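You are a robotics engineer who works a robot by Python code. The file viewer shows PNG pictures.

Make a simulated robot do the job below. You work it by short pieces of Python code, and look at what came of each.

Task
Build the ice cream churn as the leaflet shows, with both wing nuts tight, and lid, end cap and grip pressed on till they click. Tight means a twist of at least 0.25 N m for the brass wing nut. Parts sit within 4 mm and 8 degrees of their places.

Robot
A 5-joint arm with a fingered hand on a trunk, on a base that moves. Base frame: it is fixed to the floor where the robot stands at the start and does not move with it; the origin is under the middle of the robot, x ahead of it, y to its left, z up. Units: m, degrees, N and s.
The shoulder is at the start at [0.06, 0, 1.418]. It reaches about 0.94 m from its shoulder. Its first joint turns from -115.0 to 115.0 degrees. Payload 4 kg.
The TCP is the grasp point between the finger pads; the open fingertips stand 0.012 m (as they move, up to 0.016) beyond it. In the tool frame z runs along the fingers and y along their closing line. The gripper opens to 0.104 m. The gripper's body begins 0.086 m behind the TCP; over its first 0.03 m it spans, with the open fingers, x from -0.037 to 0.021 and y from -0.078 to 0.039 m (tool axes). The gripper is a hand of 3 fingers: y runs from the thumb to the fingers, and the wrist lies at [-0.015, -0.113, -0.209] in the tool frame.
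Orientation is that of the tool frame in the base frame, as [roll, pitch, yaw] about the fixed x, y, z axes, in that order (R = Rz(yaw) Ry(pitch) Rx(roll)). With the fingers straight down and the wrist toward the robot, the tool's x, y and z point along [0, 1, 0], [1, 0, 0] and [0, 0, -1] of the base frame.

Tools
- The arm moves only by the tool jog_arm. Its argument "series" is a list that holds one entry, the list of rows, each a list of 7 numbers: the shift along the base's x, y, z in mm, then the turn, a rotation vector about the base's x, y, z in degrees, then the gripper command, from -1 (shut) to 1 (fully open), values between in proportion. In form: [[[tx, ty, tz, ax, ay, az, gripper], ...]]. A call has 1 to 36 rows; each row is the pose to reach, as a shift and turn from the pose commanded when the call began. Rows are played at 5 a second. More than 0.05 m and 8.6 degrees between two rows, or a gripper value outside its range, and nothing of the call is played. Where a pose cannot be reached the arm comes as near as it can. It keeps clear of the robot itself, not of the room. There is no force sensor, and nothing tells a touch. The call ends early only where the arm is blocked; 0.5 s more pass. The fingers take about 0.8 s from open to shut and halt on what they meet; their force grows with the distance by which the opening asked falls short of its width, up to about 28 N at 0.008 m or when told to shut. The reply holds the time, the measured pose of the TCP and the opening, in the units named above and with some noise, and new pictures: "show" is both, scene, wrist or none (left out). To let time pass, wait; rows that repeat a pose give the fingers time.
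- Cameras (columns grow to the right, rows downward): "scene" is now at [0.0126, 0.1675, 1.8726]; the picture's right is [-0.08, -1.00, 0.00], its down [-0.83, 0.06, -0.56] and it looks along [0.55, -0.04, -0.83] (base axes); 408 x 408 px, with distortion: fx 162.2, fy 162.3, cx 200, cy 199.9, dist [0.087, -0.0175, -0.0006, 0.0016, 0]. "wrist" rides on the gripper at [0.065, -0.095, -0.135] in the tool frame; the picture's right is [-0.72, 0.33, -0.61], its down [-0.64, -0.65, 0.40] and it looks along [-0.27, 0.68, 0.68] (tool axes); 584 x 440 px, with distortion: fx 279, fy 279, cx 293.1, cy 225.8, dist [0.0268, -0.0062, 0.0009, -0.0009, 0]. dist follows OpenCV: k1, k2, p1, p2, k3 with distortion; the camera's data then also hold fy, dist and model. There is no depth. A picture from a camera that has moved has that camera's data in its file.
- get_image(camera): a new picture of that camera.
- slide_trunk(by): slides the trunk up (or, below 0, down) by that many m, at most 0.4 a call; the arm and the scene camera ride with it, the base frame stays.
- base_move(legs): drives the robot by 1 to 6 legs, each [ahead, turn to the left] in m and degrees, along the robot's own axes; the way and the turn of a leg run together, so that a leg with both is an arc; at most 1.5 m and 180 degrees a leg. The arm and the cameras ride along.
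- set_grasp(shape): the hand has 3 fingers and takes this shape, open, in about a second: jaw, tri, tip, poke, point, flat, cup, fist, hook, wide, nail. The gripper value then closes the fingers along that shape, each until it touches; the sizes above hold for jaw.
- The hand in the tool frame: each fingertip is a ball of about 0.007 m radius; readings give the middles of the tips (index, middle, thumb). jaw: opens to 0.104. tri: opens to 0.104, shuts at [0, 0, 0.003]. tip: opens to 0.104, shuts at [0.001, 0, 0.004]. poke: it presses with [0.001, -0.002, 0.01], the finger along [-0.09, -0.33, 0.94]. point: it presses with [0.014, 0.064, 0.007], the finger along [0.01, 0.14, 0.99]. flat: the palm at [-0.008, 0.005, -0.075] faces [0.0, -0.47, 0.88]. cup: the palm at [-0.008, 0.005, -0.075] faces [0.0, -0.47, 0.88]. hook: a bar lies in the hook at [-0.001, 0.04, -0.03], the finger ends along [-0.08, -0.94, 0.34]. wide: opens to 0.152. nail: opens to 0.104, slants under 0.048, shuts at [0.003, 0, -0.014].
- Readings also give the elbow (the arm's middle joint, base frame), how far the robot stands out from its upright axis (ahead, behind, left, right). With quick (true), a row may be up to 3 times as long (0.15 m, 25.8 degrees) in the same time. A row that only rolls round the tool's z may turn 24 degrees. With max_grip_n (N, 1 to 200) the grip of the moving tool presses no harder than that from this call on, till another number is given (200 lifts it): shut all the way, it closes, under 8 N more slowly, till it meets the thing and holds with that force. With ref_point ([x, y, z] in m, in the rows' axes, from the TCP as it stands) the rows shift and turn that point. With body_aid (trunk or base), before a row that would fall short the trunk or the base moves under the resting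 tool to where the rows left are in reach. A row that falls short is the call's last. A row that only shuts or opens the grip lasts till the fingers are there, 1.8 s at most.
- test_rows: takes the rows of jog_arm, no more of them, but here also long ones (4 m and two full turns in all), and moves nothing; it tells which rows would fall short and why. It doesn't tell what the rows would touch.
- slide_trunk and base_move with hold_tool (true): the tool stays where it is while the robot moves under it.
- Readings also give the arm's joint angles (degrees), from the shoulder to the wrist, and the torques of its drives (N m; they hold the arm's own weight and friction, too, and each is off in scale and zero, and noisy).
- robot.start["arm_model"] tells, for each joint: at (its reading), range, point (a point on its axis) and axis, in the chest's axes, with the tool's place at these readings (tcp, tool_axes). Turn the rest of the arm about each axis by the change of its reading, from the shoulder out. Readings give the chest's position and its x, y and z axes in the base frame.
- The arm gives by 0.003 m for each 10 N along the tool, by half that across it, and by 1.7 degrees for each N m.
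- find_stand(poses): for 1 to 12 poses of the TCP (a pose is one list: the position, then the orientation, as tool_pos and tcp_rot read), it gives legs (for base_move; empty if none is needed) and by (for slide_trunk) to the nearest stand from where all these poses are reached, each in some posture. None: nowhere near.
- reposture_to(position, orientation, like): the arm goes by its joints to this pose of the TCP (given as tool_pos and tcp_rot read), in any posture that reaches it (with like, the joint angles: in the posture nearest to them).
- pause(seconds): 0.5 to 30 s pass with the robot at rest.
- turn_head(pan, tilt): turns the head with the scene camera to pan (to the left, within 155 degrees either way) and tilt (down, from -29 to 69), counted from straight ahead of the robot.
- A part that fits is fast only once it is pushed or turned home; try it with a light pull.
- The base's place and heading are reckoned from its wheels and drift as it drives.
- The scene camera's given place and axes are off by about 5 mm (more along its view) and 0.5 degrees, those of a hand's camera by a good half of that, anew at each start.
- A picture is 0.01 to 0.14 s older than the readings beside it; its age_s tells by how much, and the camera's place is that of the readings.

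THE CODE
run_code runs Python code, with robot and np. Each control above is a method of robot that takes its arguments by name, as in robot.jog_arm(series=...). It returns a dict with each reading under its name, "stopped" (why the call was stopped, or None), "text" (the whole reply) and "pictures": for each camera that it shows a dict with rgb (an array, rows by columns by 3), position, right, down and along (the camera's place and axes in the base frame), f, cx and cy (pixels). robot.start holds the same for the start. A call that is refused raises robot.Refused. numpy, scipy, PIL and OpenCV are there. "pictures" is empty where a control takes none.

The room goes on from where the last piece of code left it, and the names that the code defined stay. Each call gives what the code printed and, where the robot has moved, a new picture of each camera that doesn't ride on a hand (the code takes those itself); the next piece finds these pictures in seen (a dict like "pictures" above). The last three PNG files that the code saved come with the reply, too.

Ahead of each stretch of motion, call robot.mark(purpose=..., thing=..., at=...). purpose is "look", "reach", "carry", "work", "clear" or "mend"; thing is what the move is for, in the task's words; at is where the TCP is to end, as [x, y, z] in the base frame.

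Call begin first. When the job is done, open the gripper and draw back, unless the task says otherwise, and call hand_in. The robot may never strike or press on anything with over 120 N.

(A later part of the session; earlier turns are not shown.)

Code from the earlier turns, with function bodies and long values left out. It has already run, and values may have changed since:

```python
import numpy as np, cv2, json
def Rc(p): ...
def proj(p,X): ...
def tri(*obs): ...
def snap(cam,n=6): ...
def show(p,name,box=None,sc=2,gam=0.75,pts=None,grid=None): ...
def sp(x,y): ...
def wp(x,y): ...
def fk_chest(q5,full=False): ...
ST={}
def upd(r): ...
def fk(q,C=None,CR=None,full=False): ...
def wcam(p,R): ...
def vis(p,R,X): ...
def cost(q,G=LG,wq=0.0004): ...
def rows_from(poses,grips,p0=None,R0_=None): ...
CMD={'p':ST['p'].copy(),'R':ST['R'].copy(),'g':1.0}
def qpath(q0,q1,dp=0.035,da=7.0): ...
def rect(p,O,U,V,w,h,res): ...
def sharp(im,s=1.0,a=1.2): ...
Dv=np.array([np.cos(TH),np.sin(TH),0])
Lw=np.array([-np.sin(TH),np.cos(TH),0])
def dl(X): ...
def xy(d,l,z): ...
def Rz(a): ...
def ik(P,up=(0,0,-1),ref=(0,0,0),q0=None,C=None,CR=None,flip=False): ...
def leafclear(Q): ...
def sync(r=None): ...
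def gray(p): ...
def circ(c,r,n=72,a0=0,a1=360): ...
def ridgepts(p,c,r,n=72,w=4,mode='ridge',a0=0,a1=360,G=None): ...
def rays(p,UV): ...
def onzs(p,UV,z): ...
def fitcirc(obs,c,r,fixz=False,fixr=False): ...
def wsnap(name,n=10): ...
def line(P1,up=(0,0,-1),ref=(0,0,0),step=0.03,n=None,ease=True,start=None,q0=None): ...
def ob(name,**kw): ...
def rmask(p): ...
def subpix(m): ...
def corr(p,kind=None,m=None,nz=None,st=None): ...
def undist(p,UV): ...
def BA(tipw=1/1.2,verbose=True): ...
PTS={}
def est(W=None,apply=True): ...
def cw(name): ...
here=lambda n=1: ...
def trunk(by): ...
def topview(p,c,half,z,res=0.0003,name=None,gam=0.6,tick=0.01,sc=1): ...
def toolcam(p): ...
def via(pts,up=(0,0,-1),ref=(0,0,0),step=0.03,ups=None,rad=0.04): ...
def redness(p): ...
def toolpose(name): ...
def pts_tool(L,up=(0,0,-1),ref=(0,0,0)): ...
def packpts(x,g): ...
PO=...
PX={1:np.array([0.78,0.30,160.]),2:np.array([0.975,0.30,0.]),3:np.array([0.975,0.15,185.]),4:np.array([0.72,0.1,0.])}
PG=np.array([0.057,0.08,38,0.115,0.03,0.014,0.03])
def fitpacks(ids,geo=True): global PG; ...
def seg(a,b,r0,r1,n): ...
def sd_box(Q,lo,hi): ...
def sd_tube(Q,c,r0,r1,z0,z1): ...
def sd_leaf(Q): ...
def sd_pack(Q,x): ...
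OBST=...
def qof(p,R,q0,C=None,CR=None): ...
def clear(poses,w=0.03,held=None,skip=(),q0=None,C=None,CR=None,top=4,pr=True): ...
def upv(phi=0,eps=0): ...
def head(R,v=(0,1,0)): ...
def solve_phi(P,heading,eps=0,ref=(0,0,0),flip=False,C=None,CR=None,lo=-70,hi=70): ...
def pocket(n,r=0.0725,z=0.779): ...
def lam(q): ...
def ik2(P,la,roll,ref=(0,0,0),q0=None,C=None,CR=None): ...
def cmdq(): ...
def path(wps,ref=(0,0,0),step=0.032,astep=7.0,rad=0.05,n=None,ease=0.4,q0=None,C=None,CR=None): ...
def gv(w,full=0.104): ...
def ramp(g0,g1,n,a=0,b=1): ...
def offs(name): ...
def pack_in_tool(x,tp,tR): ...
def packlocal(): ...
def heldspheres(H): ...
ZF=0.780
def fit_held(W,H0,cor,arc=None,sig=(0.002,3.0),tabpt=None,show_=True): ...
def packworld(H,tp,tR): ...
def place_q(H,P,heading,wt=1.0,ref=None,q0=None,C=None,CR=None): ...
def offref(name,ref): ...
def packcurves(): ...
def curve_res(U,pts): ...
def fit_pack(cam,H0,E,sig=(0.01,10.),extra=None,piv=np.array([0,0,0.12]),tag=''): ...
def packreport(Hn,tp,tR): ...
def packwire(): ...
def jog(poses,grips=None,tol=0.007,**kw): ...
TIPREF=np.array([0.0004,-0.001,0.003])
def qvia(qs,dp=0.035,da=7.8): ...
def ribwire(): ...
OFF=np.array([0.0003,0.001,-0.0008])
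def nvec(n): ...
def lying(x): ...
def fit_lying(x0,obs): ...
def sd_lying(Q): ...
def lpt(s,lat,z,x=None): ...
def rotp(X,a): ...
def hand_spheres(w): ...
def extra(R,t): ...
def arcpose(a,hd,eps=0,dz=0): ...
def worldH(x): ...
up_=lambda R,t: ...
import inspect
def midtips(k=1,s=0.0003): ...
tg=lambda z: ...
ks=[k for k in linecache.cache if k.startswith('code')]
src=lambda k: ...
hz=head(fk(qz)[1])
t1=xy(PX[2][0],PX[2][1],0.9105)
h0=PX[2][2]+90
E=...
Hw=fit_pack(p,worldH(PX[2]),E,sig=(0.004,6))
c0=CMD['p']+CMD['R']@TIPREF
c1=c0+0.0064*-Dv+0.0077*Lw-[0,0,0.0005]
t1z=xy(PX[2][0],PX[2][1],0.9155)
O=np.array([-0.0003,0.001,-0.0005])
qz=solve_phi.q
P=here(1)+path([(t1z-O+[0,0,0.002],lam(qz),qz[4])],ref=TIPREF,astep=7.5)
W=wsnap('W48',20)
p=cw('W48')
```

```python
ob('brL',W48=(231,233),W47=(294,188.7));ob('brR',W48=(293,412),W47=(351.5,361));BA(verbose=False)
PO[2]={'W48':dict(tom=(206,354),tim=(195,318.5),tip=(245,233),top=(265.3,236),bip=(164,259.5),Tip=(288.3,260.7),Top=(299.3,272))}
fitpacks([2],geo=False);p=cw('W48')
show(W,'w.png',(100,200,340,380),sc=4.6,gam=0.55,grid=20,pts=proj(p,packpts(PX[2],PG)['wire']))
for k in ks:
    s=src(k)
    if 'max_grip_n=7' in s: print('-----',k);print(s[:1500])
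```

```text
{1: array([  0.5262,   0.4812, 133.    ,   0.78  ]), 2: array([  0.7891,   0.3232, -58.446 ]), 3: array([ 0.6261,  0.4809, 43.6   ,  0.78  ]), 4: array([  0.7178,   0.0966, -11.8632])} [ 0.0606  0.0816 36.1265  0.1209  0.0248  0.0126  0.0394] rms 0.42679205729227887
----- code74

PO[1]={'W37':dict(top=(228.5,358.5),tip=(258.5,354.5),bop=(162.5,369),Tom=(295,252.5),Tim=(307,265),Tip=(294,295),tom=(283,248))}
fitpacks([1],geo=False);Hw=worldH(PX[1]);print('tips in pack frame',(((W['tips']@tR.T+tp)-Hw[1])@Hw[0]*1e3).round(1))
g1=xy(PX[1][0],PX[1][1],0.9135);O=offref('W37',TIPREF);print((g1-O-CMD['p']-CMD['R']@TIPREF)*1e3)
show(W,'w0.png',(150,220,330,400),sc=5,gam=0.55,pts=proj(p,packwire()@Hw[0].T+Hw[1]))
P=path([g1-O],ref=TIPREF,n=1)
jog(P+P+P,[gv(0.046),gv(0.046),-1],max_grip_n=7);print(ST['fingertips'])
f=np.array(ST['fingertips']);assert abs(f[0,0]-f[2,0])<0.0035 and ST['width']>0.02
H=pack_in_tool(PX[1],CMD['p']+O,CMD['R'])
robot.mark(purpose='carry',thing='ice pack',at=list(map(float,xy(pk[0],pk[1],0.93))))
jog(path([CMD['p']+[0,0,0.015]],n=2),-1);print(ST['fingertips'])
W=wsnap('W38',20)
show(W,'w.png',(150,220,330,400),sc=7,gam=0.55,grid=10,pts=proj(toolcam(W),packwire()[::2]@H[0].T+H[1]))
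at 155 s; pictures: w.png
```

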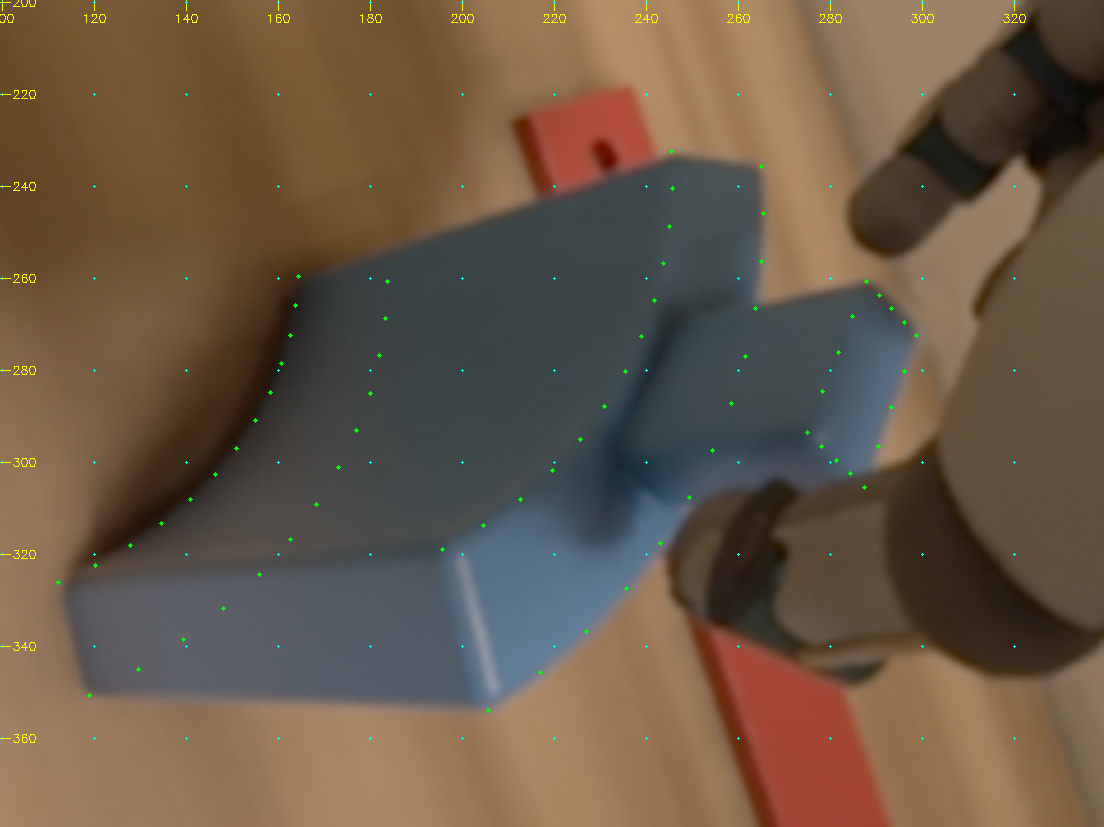

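```python
g1=xy(PX[2][0],PX[2][1],0.9135);O=offref('W48',TIPREF);print(O,(g1-O-CMD['p']-CMD['R']@TIPREF)*1e3)
solve_phi(g1-O,PX[2][2]+90,ref=TIPREF);P=[fk(solve_phi.q)]
jog(P+P+P,[gv(0.044),gv(0.044),-1],max_grip_n=7);print(ST['fingertips'])
f=np.array(ST['fingertips']);assert abs(f[0,0]-f[2,0])<0.0035 and ST['width']>0.02
H=pack_in_tool(PX[2],CMD['p']+O,CMD['R']);OBST.pop('pack2')
pk=pocket(314.5,0.0700)
robot.mark(purpose='carry',thing='ice pack',at=list(map(float,xy(pk[0],pk[1],0.93))))
qp=place_q(H,xy(pk[0],pk[1],0.94),314.5)
P=path([xy(PX[2][0],PX[2][1],0.955),(xy(pk[0],pk[1],0.958),lam(qp),qp[4]),xy(pk[0],pk[1],0.938)-O],ref=H[1],step=0.026,rad=0.06)
print(len(P));assert clear(P,0.024,heldspheres(H),skip=('table',))>0.008
jog(P[:2],-1);f=np.array(ST['fingertips']);print(f);assert abs(f[0,0]-f[2,0])<0.0045 and ST['width']>0.02
jog(P[2:],-1);print(ST['fingertips'])
W=wsnap('W49',16);tp,tR=toolpose('W49');c=cw('W49');cam=toolcam(W)
pts=np.vstack([proj(cam,np.vstack(list(packcurves().values()))@H[0].T+H[1])[::6],proj(c,ribwire())])
show(W,'a.png',(70,170,350,420),4,0.6,pts=pts,grid=20)
```

```text
[ 0.0012 -0.0001 -0.0001] [-1.3567 -2.6596 -4.3911]
t 156.8 dl [0.7886 0.3255 0.9161] err [ 0.5  1.5 -0.5] [ 0.3 -0.1 -0.4] w 0.0241 q [-12.3  79.3  95.1 -34.5 -25.3] tq [  0.4  -17.27  -2.87  -0.69  -0.05] zc 1.4434
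[[-0.0001, 0.0188, 0.0038], [-0.0096, -0.0044, -0.0493], [0.0006, -0.02, 0.0031]]
place [-25.1  45.8 139.8 -45.5 -25.9] tilt [-0.  0.] yaw err -0.0 pos [-0.  0.  0.]
14
clear: [('can', 19, 13, [0.041, 0.018, 0.134]), ('bucket', 33, 13, [0.048, -0.037, 0.132]), ('studR', 38, 13, [0.048, -0.037, 0.132]), ('lugs', 39, 13, [0.048, -0.037, 0.132])]
t 157.7 dl [0.7882 0.3242 0.9547] err [-0.4  0.4 -0.5] [ 0.3 -0.1 -0.4] w 0.0231 q [-12.3  72.9 100.7 -33.6 -25.4] tq [  0.75 -18.05  -3.43  -0.75  -0.07] zc 1.4433
[[-0.0001  0.0188  0.0038]
 [-0.0095 -0.0034 -0.0568]
 [-0.0002 -0.0192  0.0035]]
t 160.8 dl [0.6232 0.3801 1.0884] err [-0.9 -0.5 -1.2] [ 0.1 -0.  -0.3] w 0.0226 q [-25.1  46.6 139.8 -46.4 -25.7] tq [  0.11 -13.98  -1.4   -0.76  -0.04] zc 1.4454
[[-0.0001, 0.0188, 0.0038], [-0.0092, -0.002, -0.0585], [-0.0002, -0.0192, 0.0035]]
W49 vs cmd: read [-0.9 -0.5 -1.2] [ 0.14 -0.05 -0.29] cam [ 0.1  0.9 -0.3] [ 0.18 -0.06 -0.14] fk [-1.6 -1.2  0.4] [ 0.14 -0.05 -0.22]
at 161 s; pictures: scene, a.png
```

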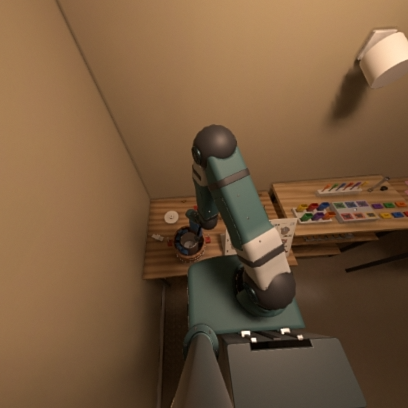

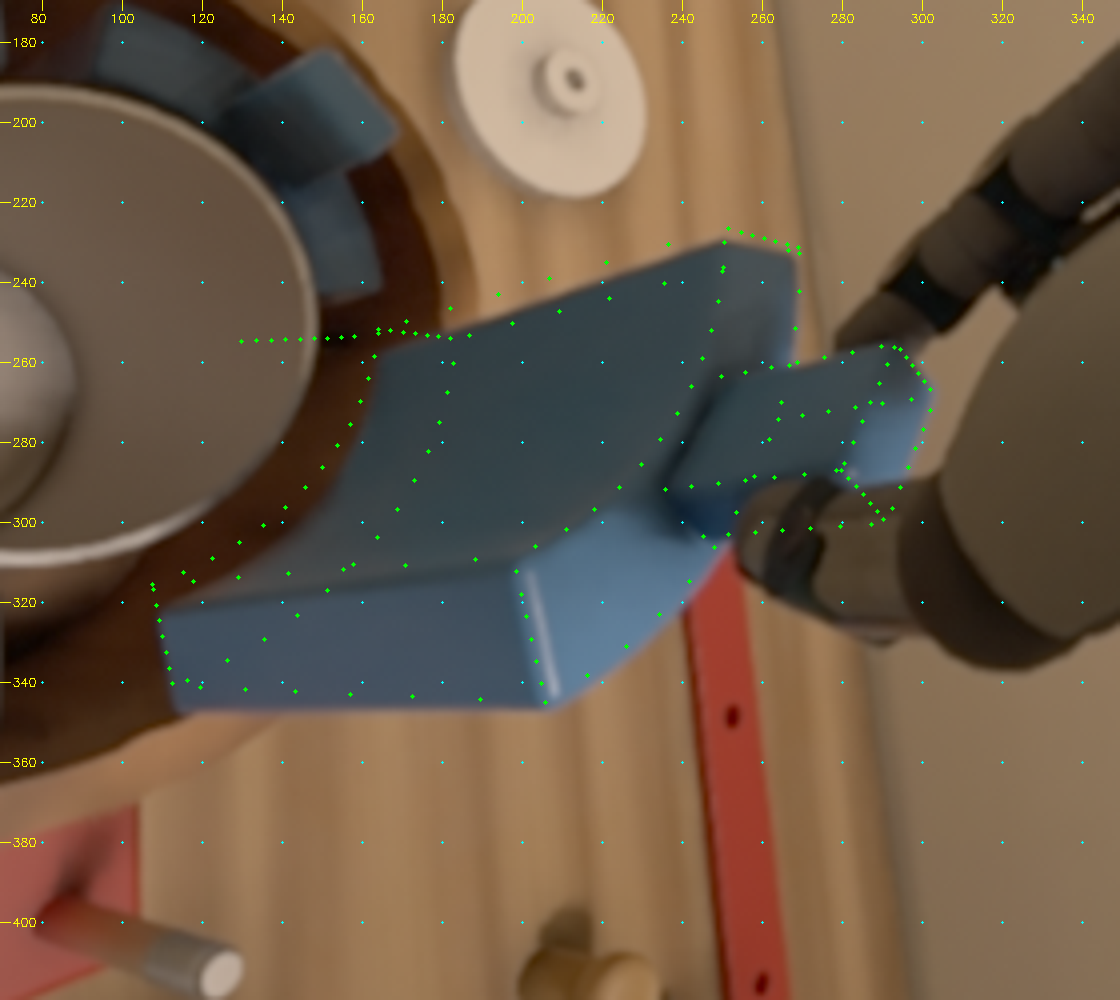

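```python
ob('lidhole',W49=(213,189.5));ob('brM',W49=(252.3,348.5));ob('brR',W49=(259.8,415.5));ob('studRtop',W49=(124.7,413));BA(verbose=False)
tp,tR=toolpose('W49');cam=toolcam(W)
E=dict(bi=[(120,318.3),(138,308),(153,291),(161.5,272)],bem=[(109.5,328),(112,341)],vom=[(125,347.4),(160,347.2),(195,346.8)],vim=[(140,318),(190,311)],to=[(218,340),(232,328),(245,312),(268.3,245)],tep=[(256,230.5),(264,232.5)],vip=[(185,251),(215,241),(240,232.7)],Tep=[(297,258.5),(301,264)],To=[(301,277),(298,286)],Vip=[(272,259.5),(284,257)])
H=fit_pack(cam,H,E,extra=midtips(1,0.0007),sig=(0.003,5));packreport(H,tp,tR)
tips=np.array(ST['fingertips']);print('tips in pack frame',((tips-H[1])@H[0]).round(4))
print(offref('W49',H[1]))
show(W,'a.png',(70,170,350,420),4,0.6,pts=proj(cam,np.vstack(list(packcurves().values()))@H[0].T+H[1])[::5],grid=20)
```

```text
fit [-1.4 -0.1  0.6] [ 2.1 -1.6  0.2] sd [0.3 0.4 0.6] [0.2 0.2 0.3] rms 0.81
(array([0.625 , 0.3739, 0.9376]), np.float64(-46.39854510585268), (np.float64(0.17525308118149635), np.float64(2.395661297933341)))
bom r86.0 a277.3 z939.0 | bim r65.0 a277.2 z938.1 | bop r82.8 a346.7 z936.0 | bip r61.8 a345.6 z935.9 | tom r81.0 a278.0 z1059.8 | tim r60.1 a278.2 z1058.9 | top r82.1 a350.2 z1056.8 | tip r61.1 a350.3 z1056.7
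tips in pack frame [[-0.0003  0.0189  0.1488]
 [-0.0069 -0.004   0.2106]
 [ 0.0002 -0.019   0.1478]]
[ 0.0011  0.0004 -0.0004]
at 161 s; pictures: a.png
```

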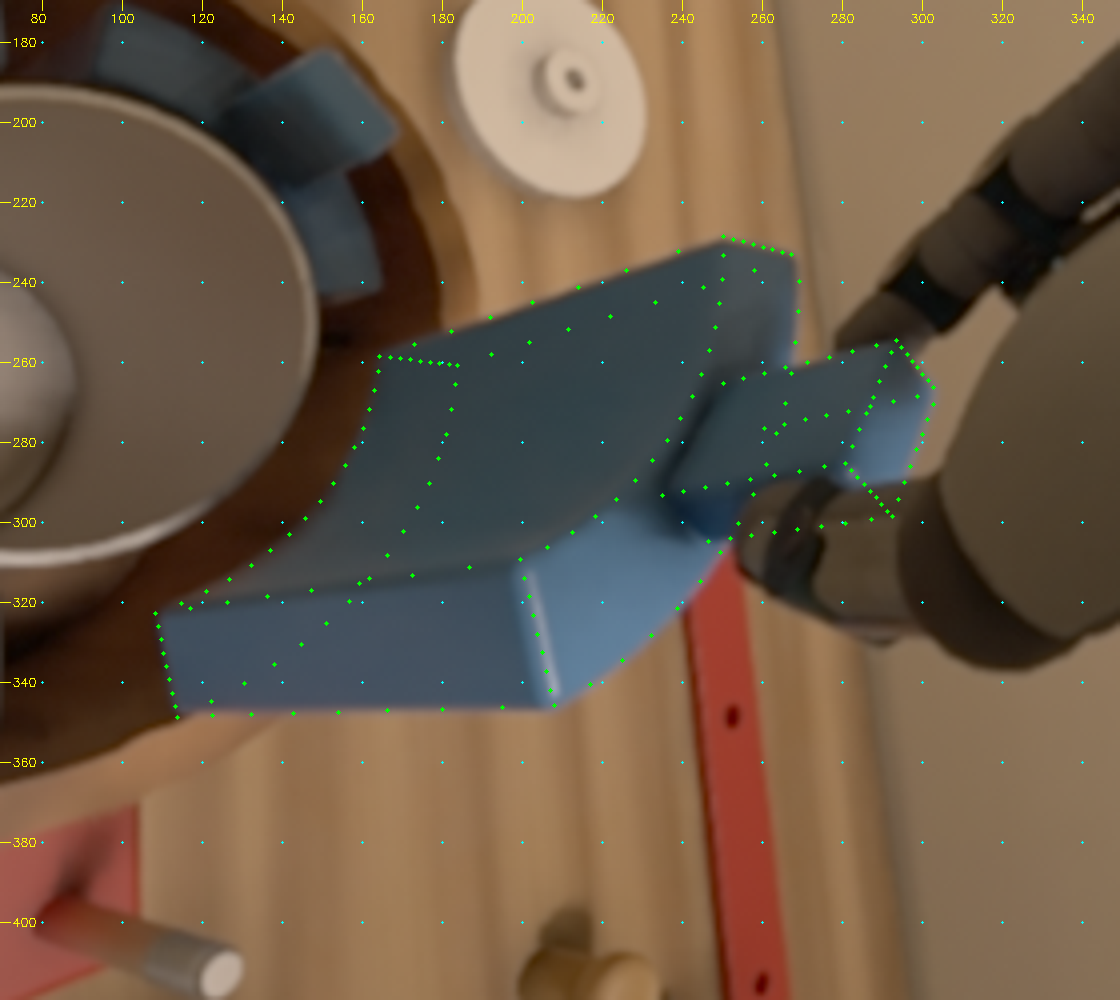

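```python
off=offref('W49',H[1])*0.8
pk=pocket(314.5,0.0728);q0=cmdq()
tg=lambda z:xy(pk[0],pk[1],z)-off
P=path([(tg(0.922),lam(q0)+1.5,q0[4]-0.5),tg(0.884)],ref=H[1],step=0.014,rad=0.02)
print(len(P),packworld(H,P[-1][0]+off,P[-1][1]));clear(P,0.024,heldspheres(H),top=5)
jog(P)
print(ST['fingertips'])
W=wsnap('W50',12)
tp,tR=toolpose('W50');c=cw('W50');cam=toolcam(W)
packreport(H,tp,tR)
pts=np.vstack([proj(cam,np.vstack(list(packcurves().values()))@H[0].T+H[1])[::6],proj(c,ribwire())])
show(W,'a.png',(70,170,350,420),4,0.55,pts=pts,grid=20)
```

```text
4 (array([0.6267, 0.378 , 0.884 ]), np.float64(-45.234558333073586), (np.float64(-1.2829716371557156), np.float64(2.1688408029710704)))
clear: [('bucket', 5, 3, [0.044, -0.041, 0.133]), ('can', 10, 3, [0.044, 0.031, 0.135]), ('lugs', 18, 3, [0.044, -0.041, 0.133]), ('pack3', 19, 3, [0.044, 0.031, 0.135]), ('studR', 36, 0, [0.044, -0.041, 0.133])]
t 162.1 dl [0.6213 0.3853 1.0355] err [-0.2  1.4 -0.4] [ 0.3 -0.1 -0.4] w 0.0226 q [-25.8  58.2 134.7 -54.3 -26. ] tq [  0.3  -14.3   -0.3   -0.88  -0.05] zc 1.4454
[[-0.0001, 0.0188, 0.0038], [-0.0092, -0.002, -0.0585], [-0.0002, -0.0192, 0.0035]]
W50 vs cmd: read [-0.2  1.4 -0.4] [ 0.29 -0.11 -0.36] cam [ 1.7  0.9 -0. ] [ 0.24  0.   -0.21] fk [-0.4 -0.2  0.7] [ 0.22  0.09 -0.3 ]
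(array([0.6272, 0.3793, 0.8843]), np.float64(-45.4516876526748), (np.float64(-1.2129692757549155), np.float64(1.9437802781141063)))
bom r81.7 a279.6 z884.5 | bim r60.8 a280.0 z883.7 | bop r83.2 a350.9 z883.6 | bip r62.2 a351.0 z883.1 | tom r77.3 a278.2 z1005.3 | tim r56.3 a278.1 z1004.5 | top r80.1 a353.5 z1004.5 | tip r59.2 a354.5 z1003.9
at 162 s; pictures: scene, a.png
```

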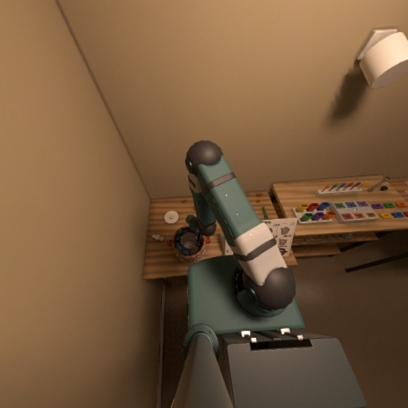

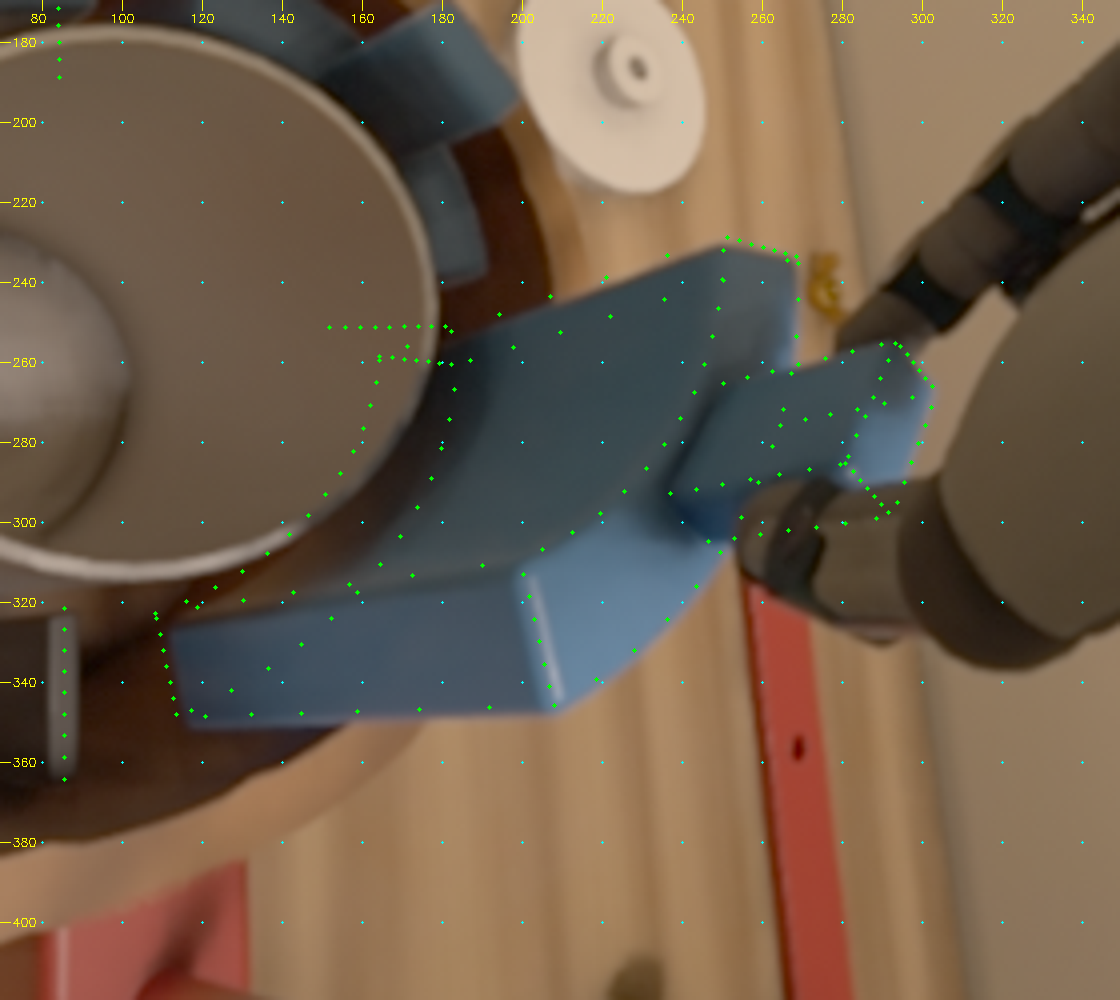

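```python
off=offref('W50',H[1])*0.8
pk=pocket(314.2,0.0728)
tg=lambda z:xy(pk[0],pk[1],z)-off
P=path([tg(0.862),tg(0.7805)],ref=H[1],step=0.015,rad=0.02)
jog(P)
print(ST['fingertips'])
W=wsnap('W51',12)
tp,tR=toolpose('W51');c=cw('W51');cam=toolcam(W)
packreport(H,tp,tR)
pts=np.vstack([proj(cam,np.vstack(list(packcurves().values()))@H[0].T+H[1])[::6],proj(c,ribwire())])
show(W,'a.png',(70,140,350,420),3.6,0.55,pts=pts,grid=20)
```

```text
t 163.9 dl [0.6222 0.3819 0.9297] err [ 0.6 -1.1 -2.4] [ 0.3 -0.1 -0.3] w 0.0225 q [-25.7  77.6 120.7 -59.8 -26.1] tq [ -0.13 -14.36   1.33  -0.48  -0.02] zc 1.4438
[[-0.0001, 0.0188, 0.0038], [-0.0092, -0.002, -0.0585], [-0.0002, -0.0192, 0.0035]]
W51 vs cmd: read [ 0.6 -1.1 -2.4] [ 0.28 -0.11 -0.33] cam [ 0.7  0.3 -1.3] [ 0.11 -0.05 -0.15] fk [-1.5  1.8 -2.1] [ 0.16 -0.02 -0.19]
(array([0.6261, 0.377 , 0.7793]), np.float64(-45.51422055852305), (np.float64(-1.2920541482670915), np.float64(2.055170724788792)))
bom r83.8 a278.6 z779.5 | bim r62.8 a278.6 z778.7 | bop r82.6 a349.2 z778.6 | bip r61.6 a348.7 z778.0 | tom r79.1 a277.1 z900.3 | tim r58.1 a276.6 z899.5 | top r79.2 a351.9 z899.4 | tip r58.2 a352.4 z898.9
at 164 s; pictures: scene, a.png
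```

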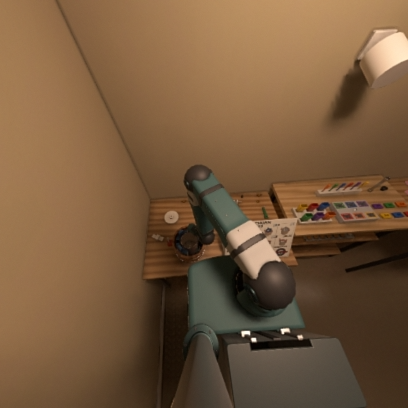

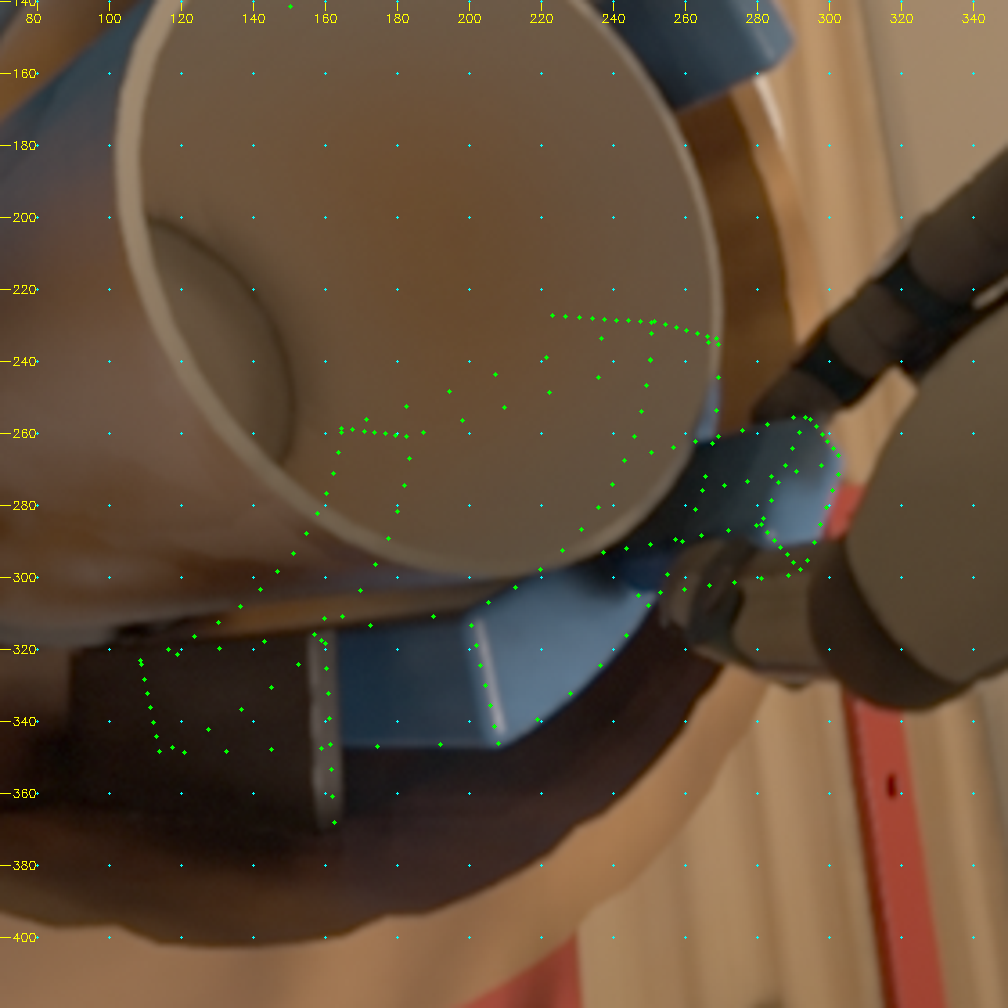

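```python
PX[2]=np.array([0.6265,0.3770,-45.5,ZF]);OBST['pack2']=lambda Q:sd_pack(Q,PX[2])
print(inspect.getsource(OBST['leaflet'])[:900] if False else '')
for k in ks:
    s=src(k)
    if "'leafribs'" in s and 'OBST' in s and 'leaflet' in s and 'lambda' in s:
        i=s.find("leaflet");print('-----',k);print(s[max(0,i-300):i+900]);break
t4=xy(PX[4][0],PX[4][1],0.9135)
for eps in (0,5,8,11,15):
    ph=solve_phi(t4,-2.1,eps=eps,ref=TIPREF,lo=-40,hi=40);q4=solve_phi.q;print(eps,round(ph,1),q4.round(1),round(lam(q4),1));clear([fk(q4)],0.028,q0=q4)
for n in ('leafTL','leafbackL','leafback','shafttop','shaftfoot'): print(n,dl(PTS[n]))
pk=pocket(224.5,0.0725)
for z in (0.93,1.09,1.11):
    ph=solve_phi(xy(pk[0],pk[1],z),224.5-360,ref=TIPREF,flip=1,lo=-25,hi=-7.5) if False else None
    for ro in (164,):
        q,e=ik2(xy(pk[0],pk[1],z),-38,ro,TIPREF,q0=[-30,60,80,60,160]);print(z,q.round(1),e,head(fk(q)[1])%360,fk(q)[1][:,2].round(3));clear([fk(q)],0.02,q0=q)
```

```text
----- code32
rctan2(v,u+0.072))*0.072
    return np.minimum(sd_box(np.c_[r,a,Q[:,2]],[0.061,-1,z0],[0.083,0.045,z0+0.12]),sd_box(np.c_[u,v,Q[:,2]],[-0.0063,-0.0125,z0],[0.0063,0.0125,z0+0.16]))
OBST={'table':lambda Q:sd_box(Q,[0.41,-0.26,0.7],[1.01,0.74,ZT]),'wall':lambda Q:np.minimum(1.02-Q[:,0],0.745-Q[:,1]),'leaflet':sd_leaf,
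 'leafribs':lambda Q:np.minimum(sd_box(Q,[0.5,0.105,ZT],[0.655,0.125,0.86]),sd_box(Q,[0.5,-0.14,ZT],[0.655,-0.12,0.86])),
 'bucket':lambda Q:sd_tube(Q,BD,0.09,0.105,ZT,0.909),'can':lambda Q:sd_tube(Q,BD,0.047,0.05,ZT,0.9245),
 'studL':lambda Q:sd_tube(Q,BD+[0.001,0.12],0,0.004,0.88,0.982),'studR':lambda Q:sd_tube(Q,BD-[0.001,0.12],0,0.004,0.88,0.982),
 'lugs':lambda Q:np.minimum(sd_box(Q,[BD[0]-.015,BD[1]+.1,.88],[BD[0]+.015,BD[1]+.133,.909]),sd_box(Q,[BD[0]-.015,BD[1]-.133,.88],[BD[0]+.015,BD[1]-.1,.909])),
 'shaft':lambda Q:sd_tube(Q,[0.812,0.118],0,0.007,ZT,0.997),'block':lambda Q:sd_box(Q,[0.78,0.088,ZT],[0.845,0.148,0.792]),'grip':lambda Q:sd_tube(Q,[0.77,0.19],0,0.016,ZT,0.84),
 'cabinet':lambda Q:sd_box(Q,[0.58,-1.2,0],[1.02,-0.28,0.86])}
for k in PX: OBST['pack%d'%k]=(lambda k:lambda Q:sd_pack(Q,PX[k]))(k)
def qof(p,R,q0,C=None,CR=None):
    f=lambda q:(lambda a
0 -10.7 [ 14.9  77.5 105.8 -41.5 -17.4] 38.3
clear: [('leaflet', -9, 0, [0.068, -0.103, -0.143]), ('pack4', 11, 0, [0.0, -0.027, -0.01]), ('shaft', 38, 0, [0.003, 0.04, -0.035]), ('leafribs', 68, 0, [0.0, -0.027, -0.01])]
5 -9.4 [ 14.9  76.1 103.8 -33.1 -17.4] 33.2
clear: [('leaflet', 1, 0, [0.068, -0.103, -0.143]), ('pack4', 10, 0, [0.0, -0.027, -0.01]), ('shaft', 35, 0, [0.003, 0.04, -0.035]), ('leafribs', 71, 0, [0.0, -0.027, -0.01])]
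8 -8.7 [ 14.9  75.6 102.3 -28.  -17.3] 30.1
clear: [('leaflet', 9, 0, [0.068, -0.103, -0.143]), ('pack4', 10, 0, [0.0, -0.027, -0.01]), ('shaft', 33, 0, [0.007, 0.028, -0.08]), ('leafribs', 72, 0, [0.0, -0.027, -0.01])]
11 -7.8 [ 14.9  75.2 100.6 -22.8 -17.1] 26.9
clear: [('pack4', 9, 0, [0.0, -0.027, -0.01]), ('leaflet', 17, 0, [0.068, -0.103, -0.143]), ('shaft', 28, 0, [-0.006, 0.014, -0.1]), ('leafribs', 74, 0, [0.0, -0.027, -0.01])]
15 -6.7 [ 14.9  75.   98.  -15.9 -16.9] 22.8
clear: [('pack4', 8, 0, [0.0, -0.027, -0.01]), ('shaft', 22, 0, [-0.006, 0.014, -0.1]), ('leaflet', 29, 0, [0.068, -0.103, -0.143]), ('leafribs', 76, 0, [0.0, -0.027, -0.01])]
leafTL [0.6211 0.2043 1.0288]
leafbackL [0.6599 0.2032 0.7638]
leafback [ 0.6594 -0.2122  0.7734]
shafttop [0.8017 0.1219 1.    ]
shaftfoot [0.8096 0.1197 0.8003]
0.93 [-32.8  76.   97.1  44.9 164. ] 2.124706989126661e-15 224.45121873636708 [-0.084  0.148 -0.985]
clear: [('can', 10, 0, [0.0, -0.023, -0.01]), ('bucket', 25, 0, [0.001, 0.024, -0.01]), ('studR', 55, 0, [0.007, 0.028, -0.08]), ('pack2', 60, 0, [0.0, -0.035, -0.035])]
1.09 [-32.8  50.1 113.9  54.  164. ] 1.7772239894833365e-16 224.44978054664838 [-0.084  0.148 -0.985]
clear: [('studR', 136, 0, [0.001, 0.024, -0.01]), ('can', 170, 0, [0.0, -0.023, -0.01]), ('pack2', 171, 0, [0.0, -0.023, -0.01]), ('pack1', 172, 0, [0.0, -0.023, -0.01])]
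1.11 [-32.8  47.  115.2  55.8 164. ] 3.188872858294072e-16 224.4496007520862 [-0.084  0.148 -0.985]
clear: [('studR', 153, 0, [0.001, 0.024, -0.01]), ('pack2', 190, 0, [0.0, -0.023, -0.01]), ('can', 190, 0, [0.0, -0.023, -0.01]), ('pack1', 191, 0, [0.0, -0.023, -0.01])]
at 164 s; pictures: none, as the robot has not moved
```

```python
ph=solve_phi(t4,-4,eps=9,ref=TIPREF,lo=-40,hi=40);q4=solve_phi.q
f0=CMD['p']+CMD['R']@TIPREF
P0=path([f0+0.002*nvec(314.5)],ref=TIPREF,n=1)
hov=t4+[0,0,0.036]-OFF
P=P0+P0+path([f0+0.002*nvec(314.5)+[0,0,0.06],(xy(0.715,0.27,0.995),lam(q4)+2,-18),(hov+[0,0,0.025],lam(q4),q4[4]),hov],ref=TIPREF,rad=0.03,step=0.034)
G=[-1,gv(0.034)]+ramp(gv(0.034),gv(0.029),len(P)-2,0.4,0.7)
print(len(P));assert clear(P[3:],0.034,top=5)>0.008
robot.mark(purpose='clear',thing='ice pack',at=list(map(float,f0+[0,0,0.06])))
jog(P[:5],G[:5],max_grip_n=200)
robot.mark(purpose='reach',thing='ice pack',at=list(map(float,t4)))
jog(P[5:],G[5:])
W=wsnap('W52',24);p=cw('W52')
show(W,'a.png',sc=2,gam=0.6,grid=40)
show(W,'b.png',(130,170,370,420),sc=4.2,gam=0.55,grid=20,pts=np.vstack([proj(p,packpts(PX[4],PG)['wire'])]))
```

```text
14
clear: [('shaft', 32, 10, [0.005, 0.037, -0.05]), ('pack4', 34, 10, [0.001, 0.03, -0.01]), ('studR', 44, 0, [0.0, -0.034, -0.023]), ('leaflet', 44, 10, [-0.008, -0.052, -0.112]), ('pack2', 45, 0, [0.0, -0.029, -0.01])]
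t 165.9 dl [0.6443 0.3584 0.9914] err [ 0.8  2.1 -2.1] [ 0.2  0.1 -0.2] w 0.0339 q [-20.7  65.2 127.  -51.2 -24.1] tq [  0.54 -14.57   0.04  -0.54  -0.03] zc 1.4437
t 168.1 dl [0.7193 0.0946 0.9525] err [-0.2 -0.8 -0.6] [ 0.1  0.1 -0.1] w 0.0294 q [ 15.2  69.4 106.6 -24.7 -14.9] tq [  1.02 -16.97  -2.05  -0.53  -0.09] zc 1.4437
W52 vs cmd: read [-0.2 -0.8 -0.6] [ 0.14  0.09 -0.14] cam [ 1.   0.1 -0.4] [ 0.06 -0.04 -0.09] fk [-0.8  0.4 -0.8] [ 0.13  0.02 -0.16]
at 168 s; pictures: scene, a.png, b.png
```

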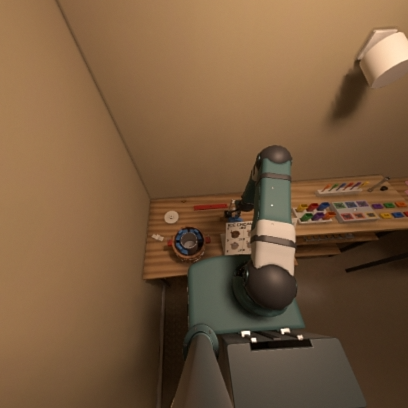

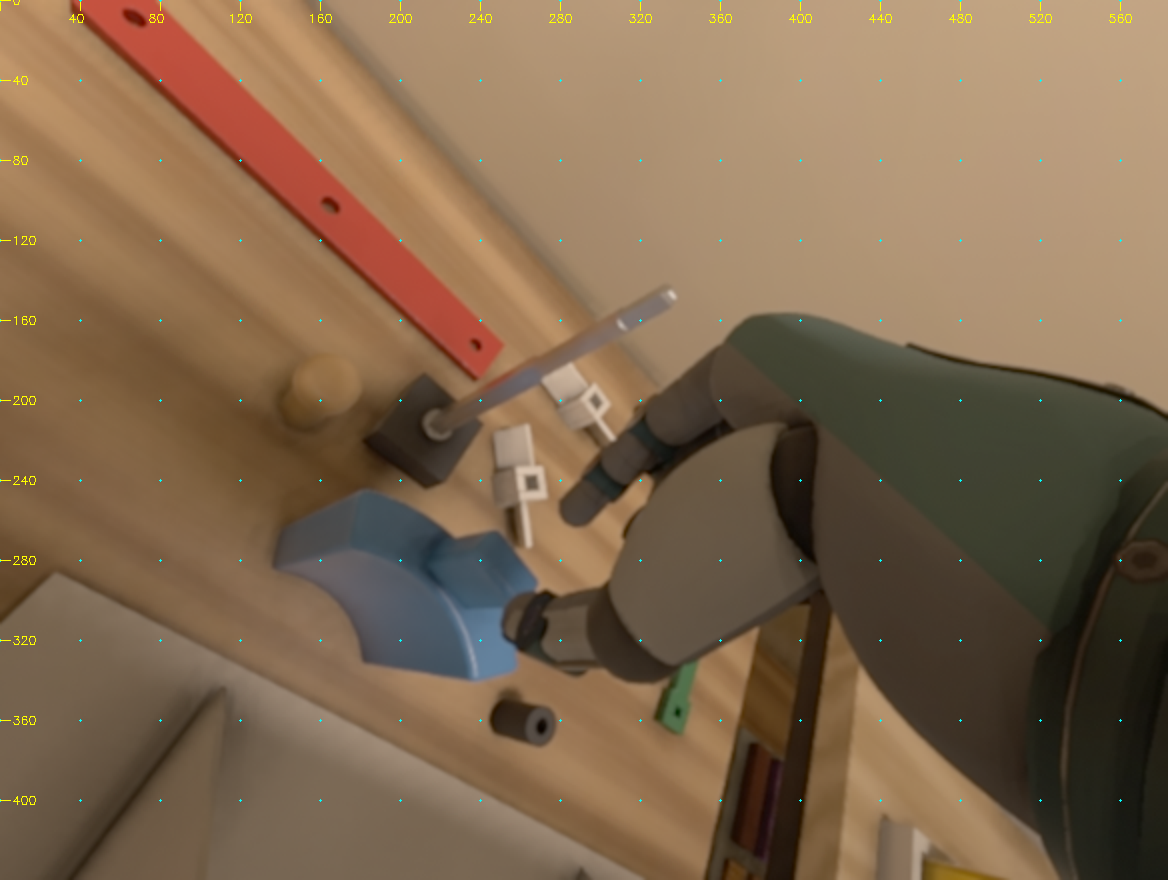

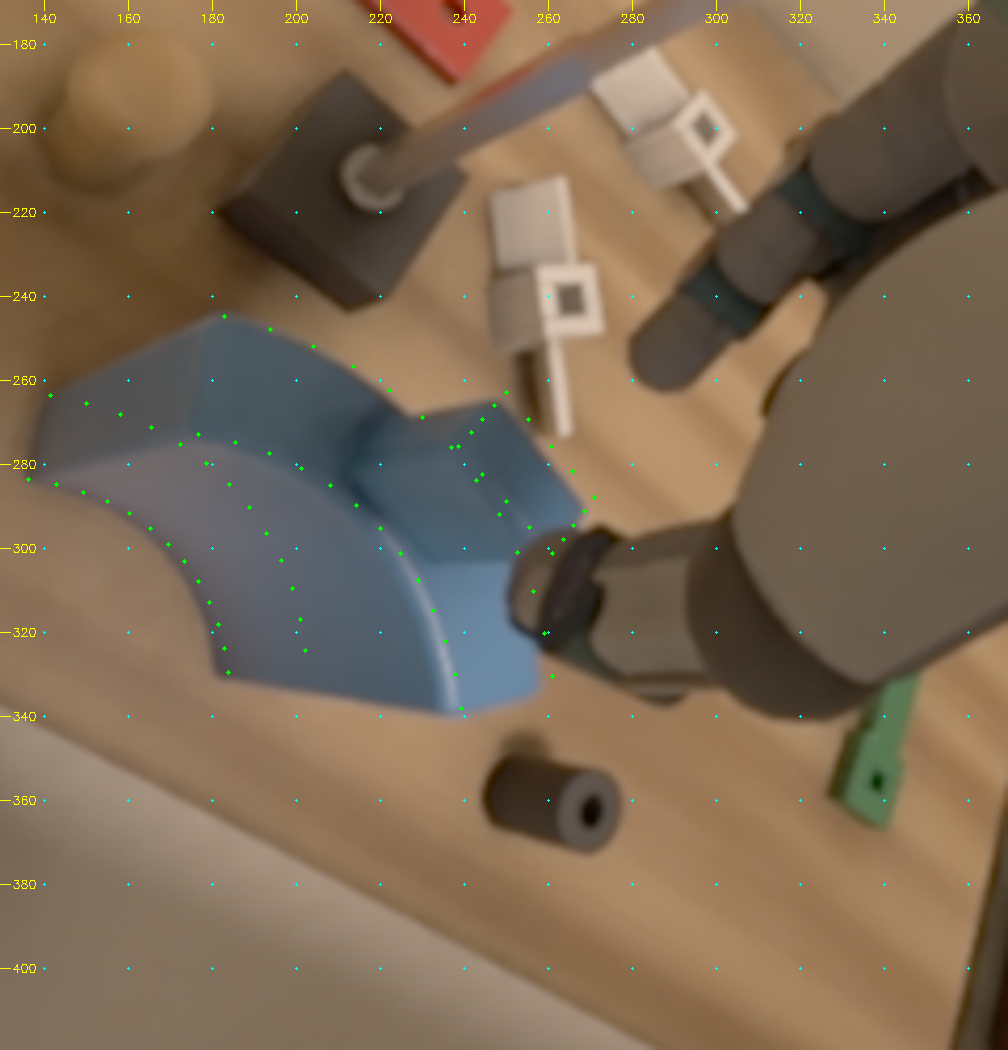

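```python
ob('brL',W52=(67,8.5));ob('brM',W52=(165.3,102.5));ob('brR',W52=(238,172.3));ob('padB',W52=(265.3,241));ob('padA',W52=(297.3,199.8));ob('spacer2',W52=(270,362.5));ob('crankhole',W52=(338.3,355.7));ob('leafbackL',W52=(28,286));BA()
PO[4]={'W52':dict(top=(181.5,244),tip=(174,275.5),bip=(136,282.5),bim=(181.3,331),tim=(235.5,340.5),tom=(258,335),Top=(248,264.3),Tom=(269,290))}
fitpacks([4],geo=False);p=cw('W52')
q=dict(W);q['rgb']=sharp(W['rgb'],1,1)
show(q,'a.png',(200,130,350,230),sc=8,gam=0.7,grid=10)
show(q,'b.png',(235,170,325,280),sc=9,gam=0.9,grid=10)
```

```text
rms 0.8966788865338993 mount [ 0.9482  0.8033 -3.989 ] [-0.1949  0.5135  0.2186] sd [0.4229 0.3979 0.6164] [0.0661 0.0602 0.0533]
scene [1.0485 1.0765 5.0748] [-0.2265 -0.085   0.0046] stn {0: array([ 0.0061, -0.0016, -0.0128]), 1: array([0., 0., 0.])} tipres [-0.8257  1.3473  0.0848  0.7335  0.9436 -2.086   0.0621 -0.3313]
{1: array([  0.5262,   0.4812, 133.    ,   0.78  ]), 2: array([  0.6265,   0.377 , -45.5   ,   0.78  ]), 3: array([ 0.6261,  0.4809, 43.6   ,  0.78  ]), 4: array([  0.7159,   0.0977, -13.7441])} [ 0.0606  0.0816 36.1265  0.1209  0.0248  0.0126  0.0394] rms 0.9421855989680364
at 168 s; pictures: a.png, b.png
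```

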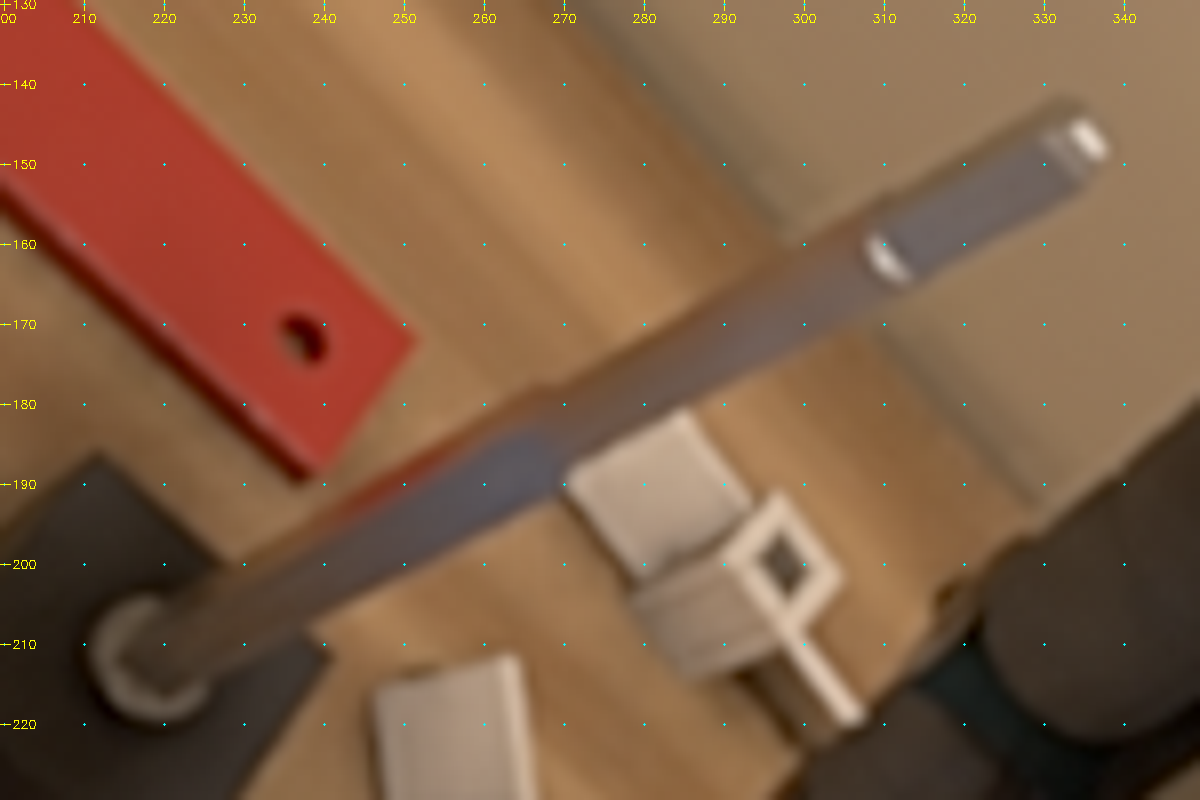

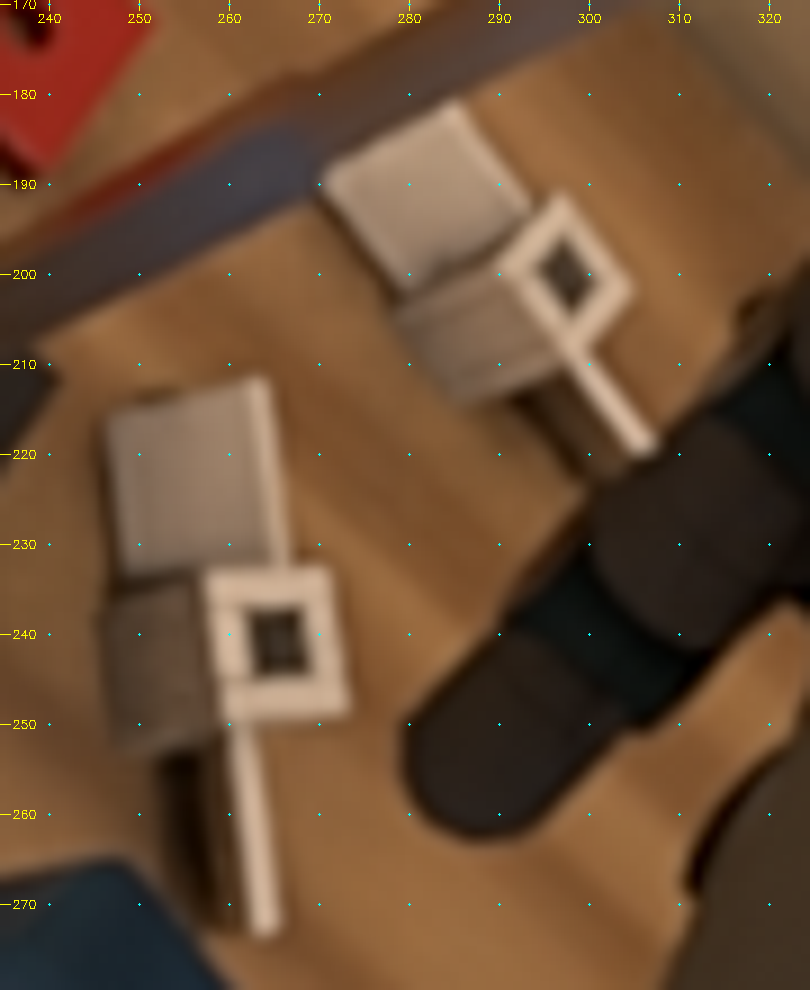

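```python
g4=xy(PX[4][0],PX[4][1],0.912);O=0.7*offref('W52',TIPREF)+0.3*(ST['p']-CMD['p']);print(O)
q4,e=ik(g4-O,upv(-10.0,9),TIPREF,q0=ST['q']);print(q4,head(fk(q4)[1]))
P=path([(g4+[0,0,0.02]-O,lam(q4),q4[4]),g4-O],ref=TIPREF,n=3,rad=0.006);assert clear(P,0.029)>0.004
jog(P+P[-1:],[gv(0.029)]*3+[-1],max_grip_n=19);print(ST['fingertips'])
f=np.array(ST['fingertips']);assert abs(f[0,0]-f[2,0])<0.006 and ST['width']>0.007
q5,e=ik(g4,upv(-10.0,0),TIPREF,q0=ST['q']);R5=fk(q5)[1];print(q5,head(R5))
H=pack_in_tool([PX[4][0],PX[4][1],head(R5)],fk(q5)[0],R5);OBST.pop('pack4')
P=path([g4+[0,0,0.03]+0.004*Dv-O,(xy(0.724,0.10,0.995),lam(q5)-3,q5[4]),(xy(0.76,0.25,1.01),lam(q5),q5[4])],ref=TIPREF,rad=0.04,step=0.028)
print(len(P));clear(P,0.012,heldspheres(H),skip=('table',))
```

```text
[ 0.0007 -0.0001 -0.0003]
[ 14.5617  75.5842 102.3484 -27.3712 -20.413 ] 0.7467682388011909
clear: [('leaflet', 6, 2, [0.068, -0.103, -0.143]), ('pack4', 10, 2, [0.0, -0.027, -0.01]), ('shaft', 33, 0, [0.006, 0.032, -0.065]), ('leafribs', 70, 2, [0.0, -0.027, -0.01])]
t 170.6 dl [0.7165 0.0979 0.9138] err [-0.2  0.2 -1.4] [-0.1 -0.2 -0.2] w 0.0086 q [ 14.5  75.8 102.4 -27.9 -20.1] tq [  0.35 -17.4   -1.79  -0.55  -0.07] zc 1.4437
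[[0.0019, 0.0081, 0.0041], [-0.0086, -0.0043, -0.0519], [-0.0014, -0.0145, 0.0028]]
[ 14.8786  77.633  105.8589 -41.6394 -16.328 ] -2.9753989706049375
9
clear: [('grip', 18, 6, [0.006, -0.003, 0.14]), ('leafribs', 21, 0, [0.059, -0.011, 0.131]), ('leaflet', 24, 0, [0.068, -0.103, -0.143]), ('shaft', 33, 0, [0.007, 0.028, -0.08])]
at 171 s; pictures: scene
```

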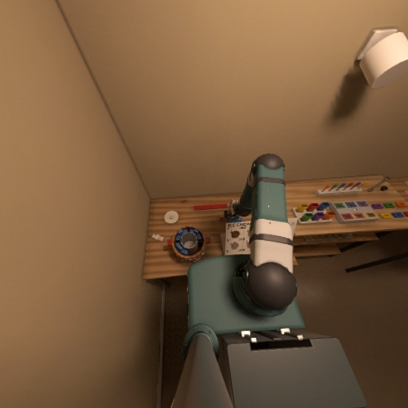

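```python
W=wsnap('W53',12);p=cw('W53')
show(W,'b.png',(130,190,370,420),sc=4.5,gam=0.55,grid=20,pts=proj(p,packpts([PX[4][0],PX[4][1],0],PG)['wire']))
```

```text
W53 vs cmd: read [-0.2  0.2 -1.4] [-0.07 -0.22 -0.19] cam [ 0.1  0.8 -0.8] [-0.01 -0.33 -0.09] fk [-0.1  0.8 -1.1] [ 0.01 -0.31 -0.21]
at 171 s; pictures: b.png
```

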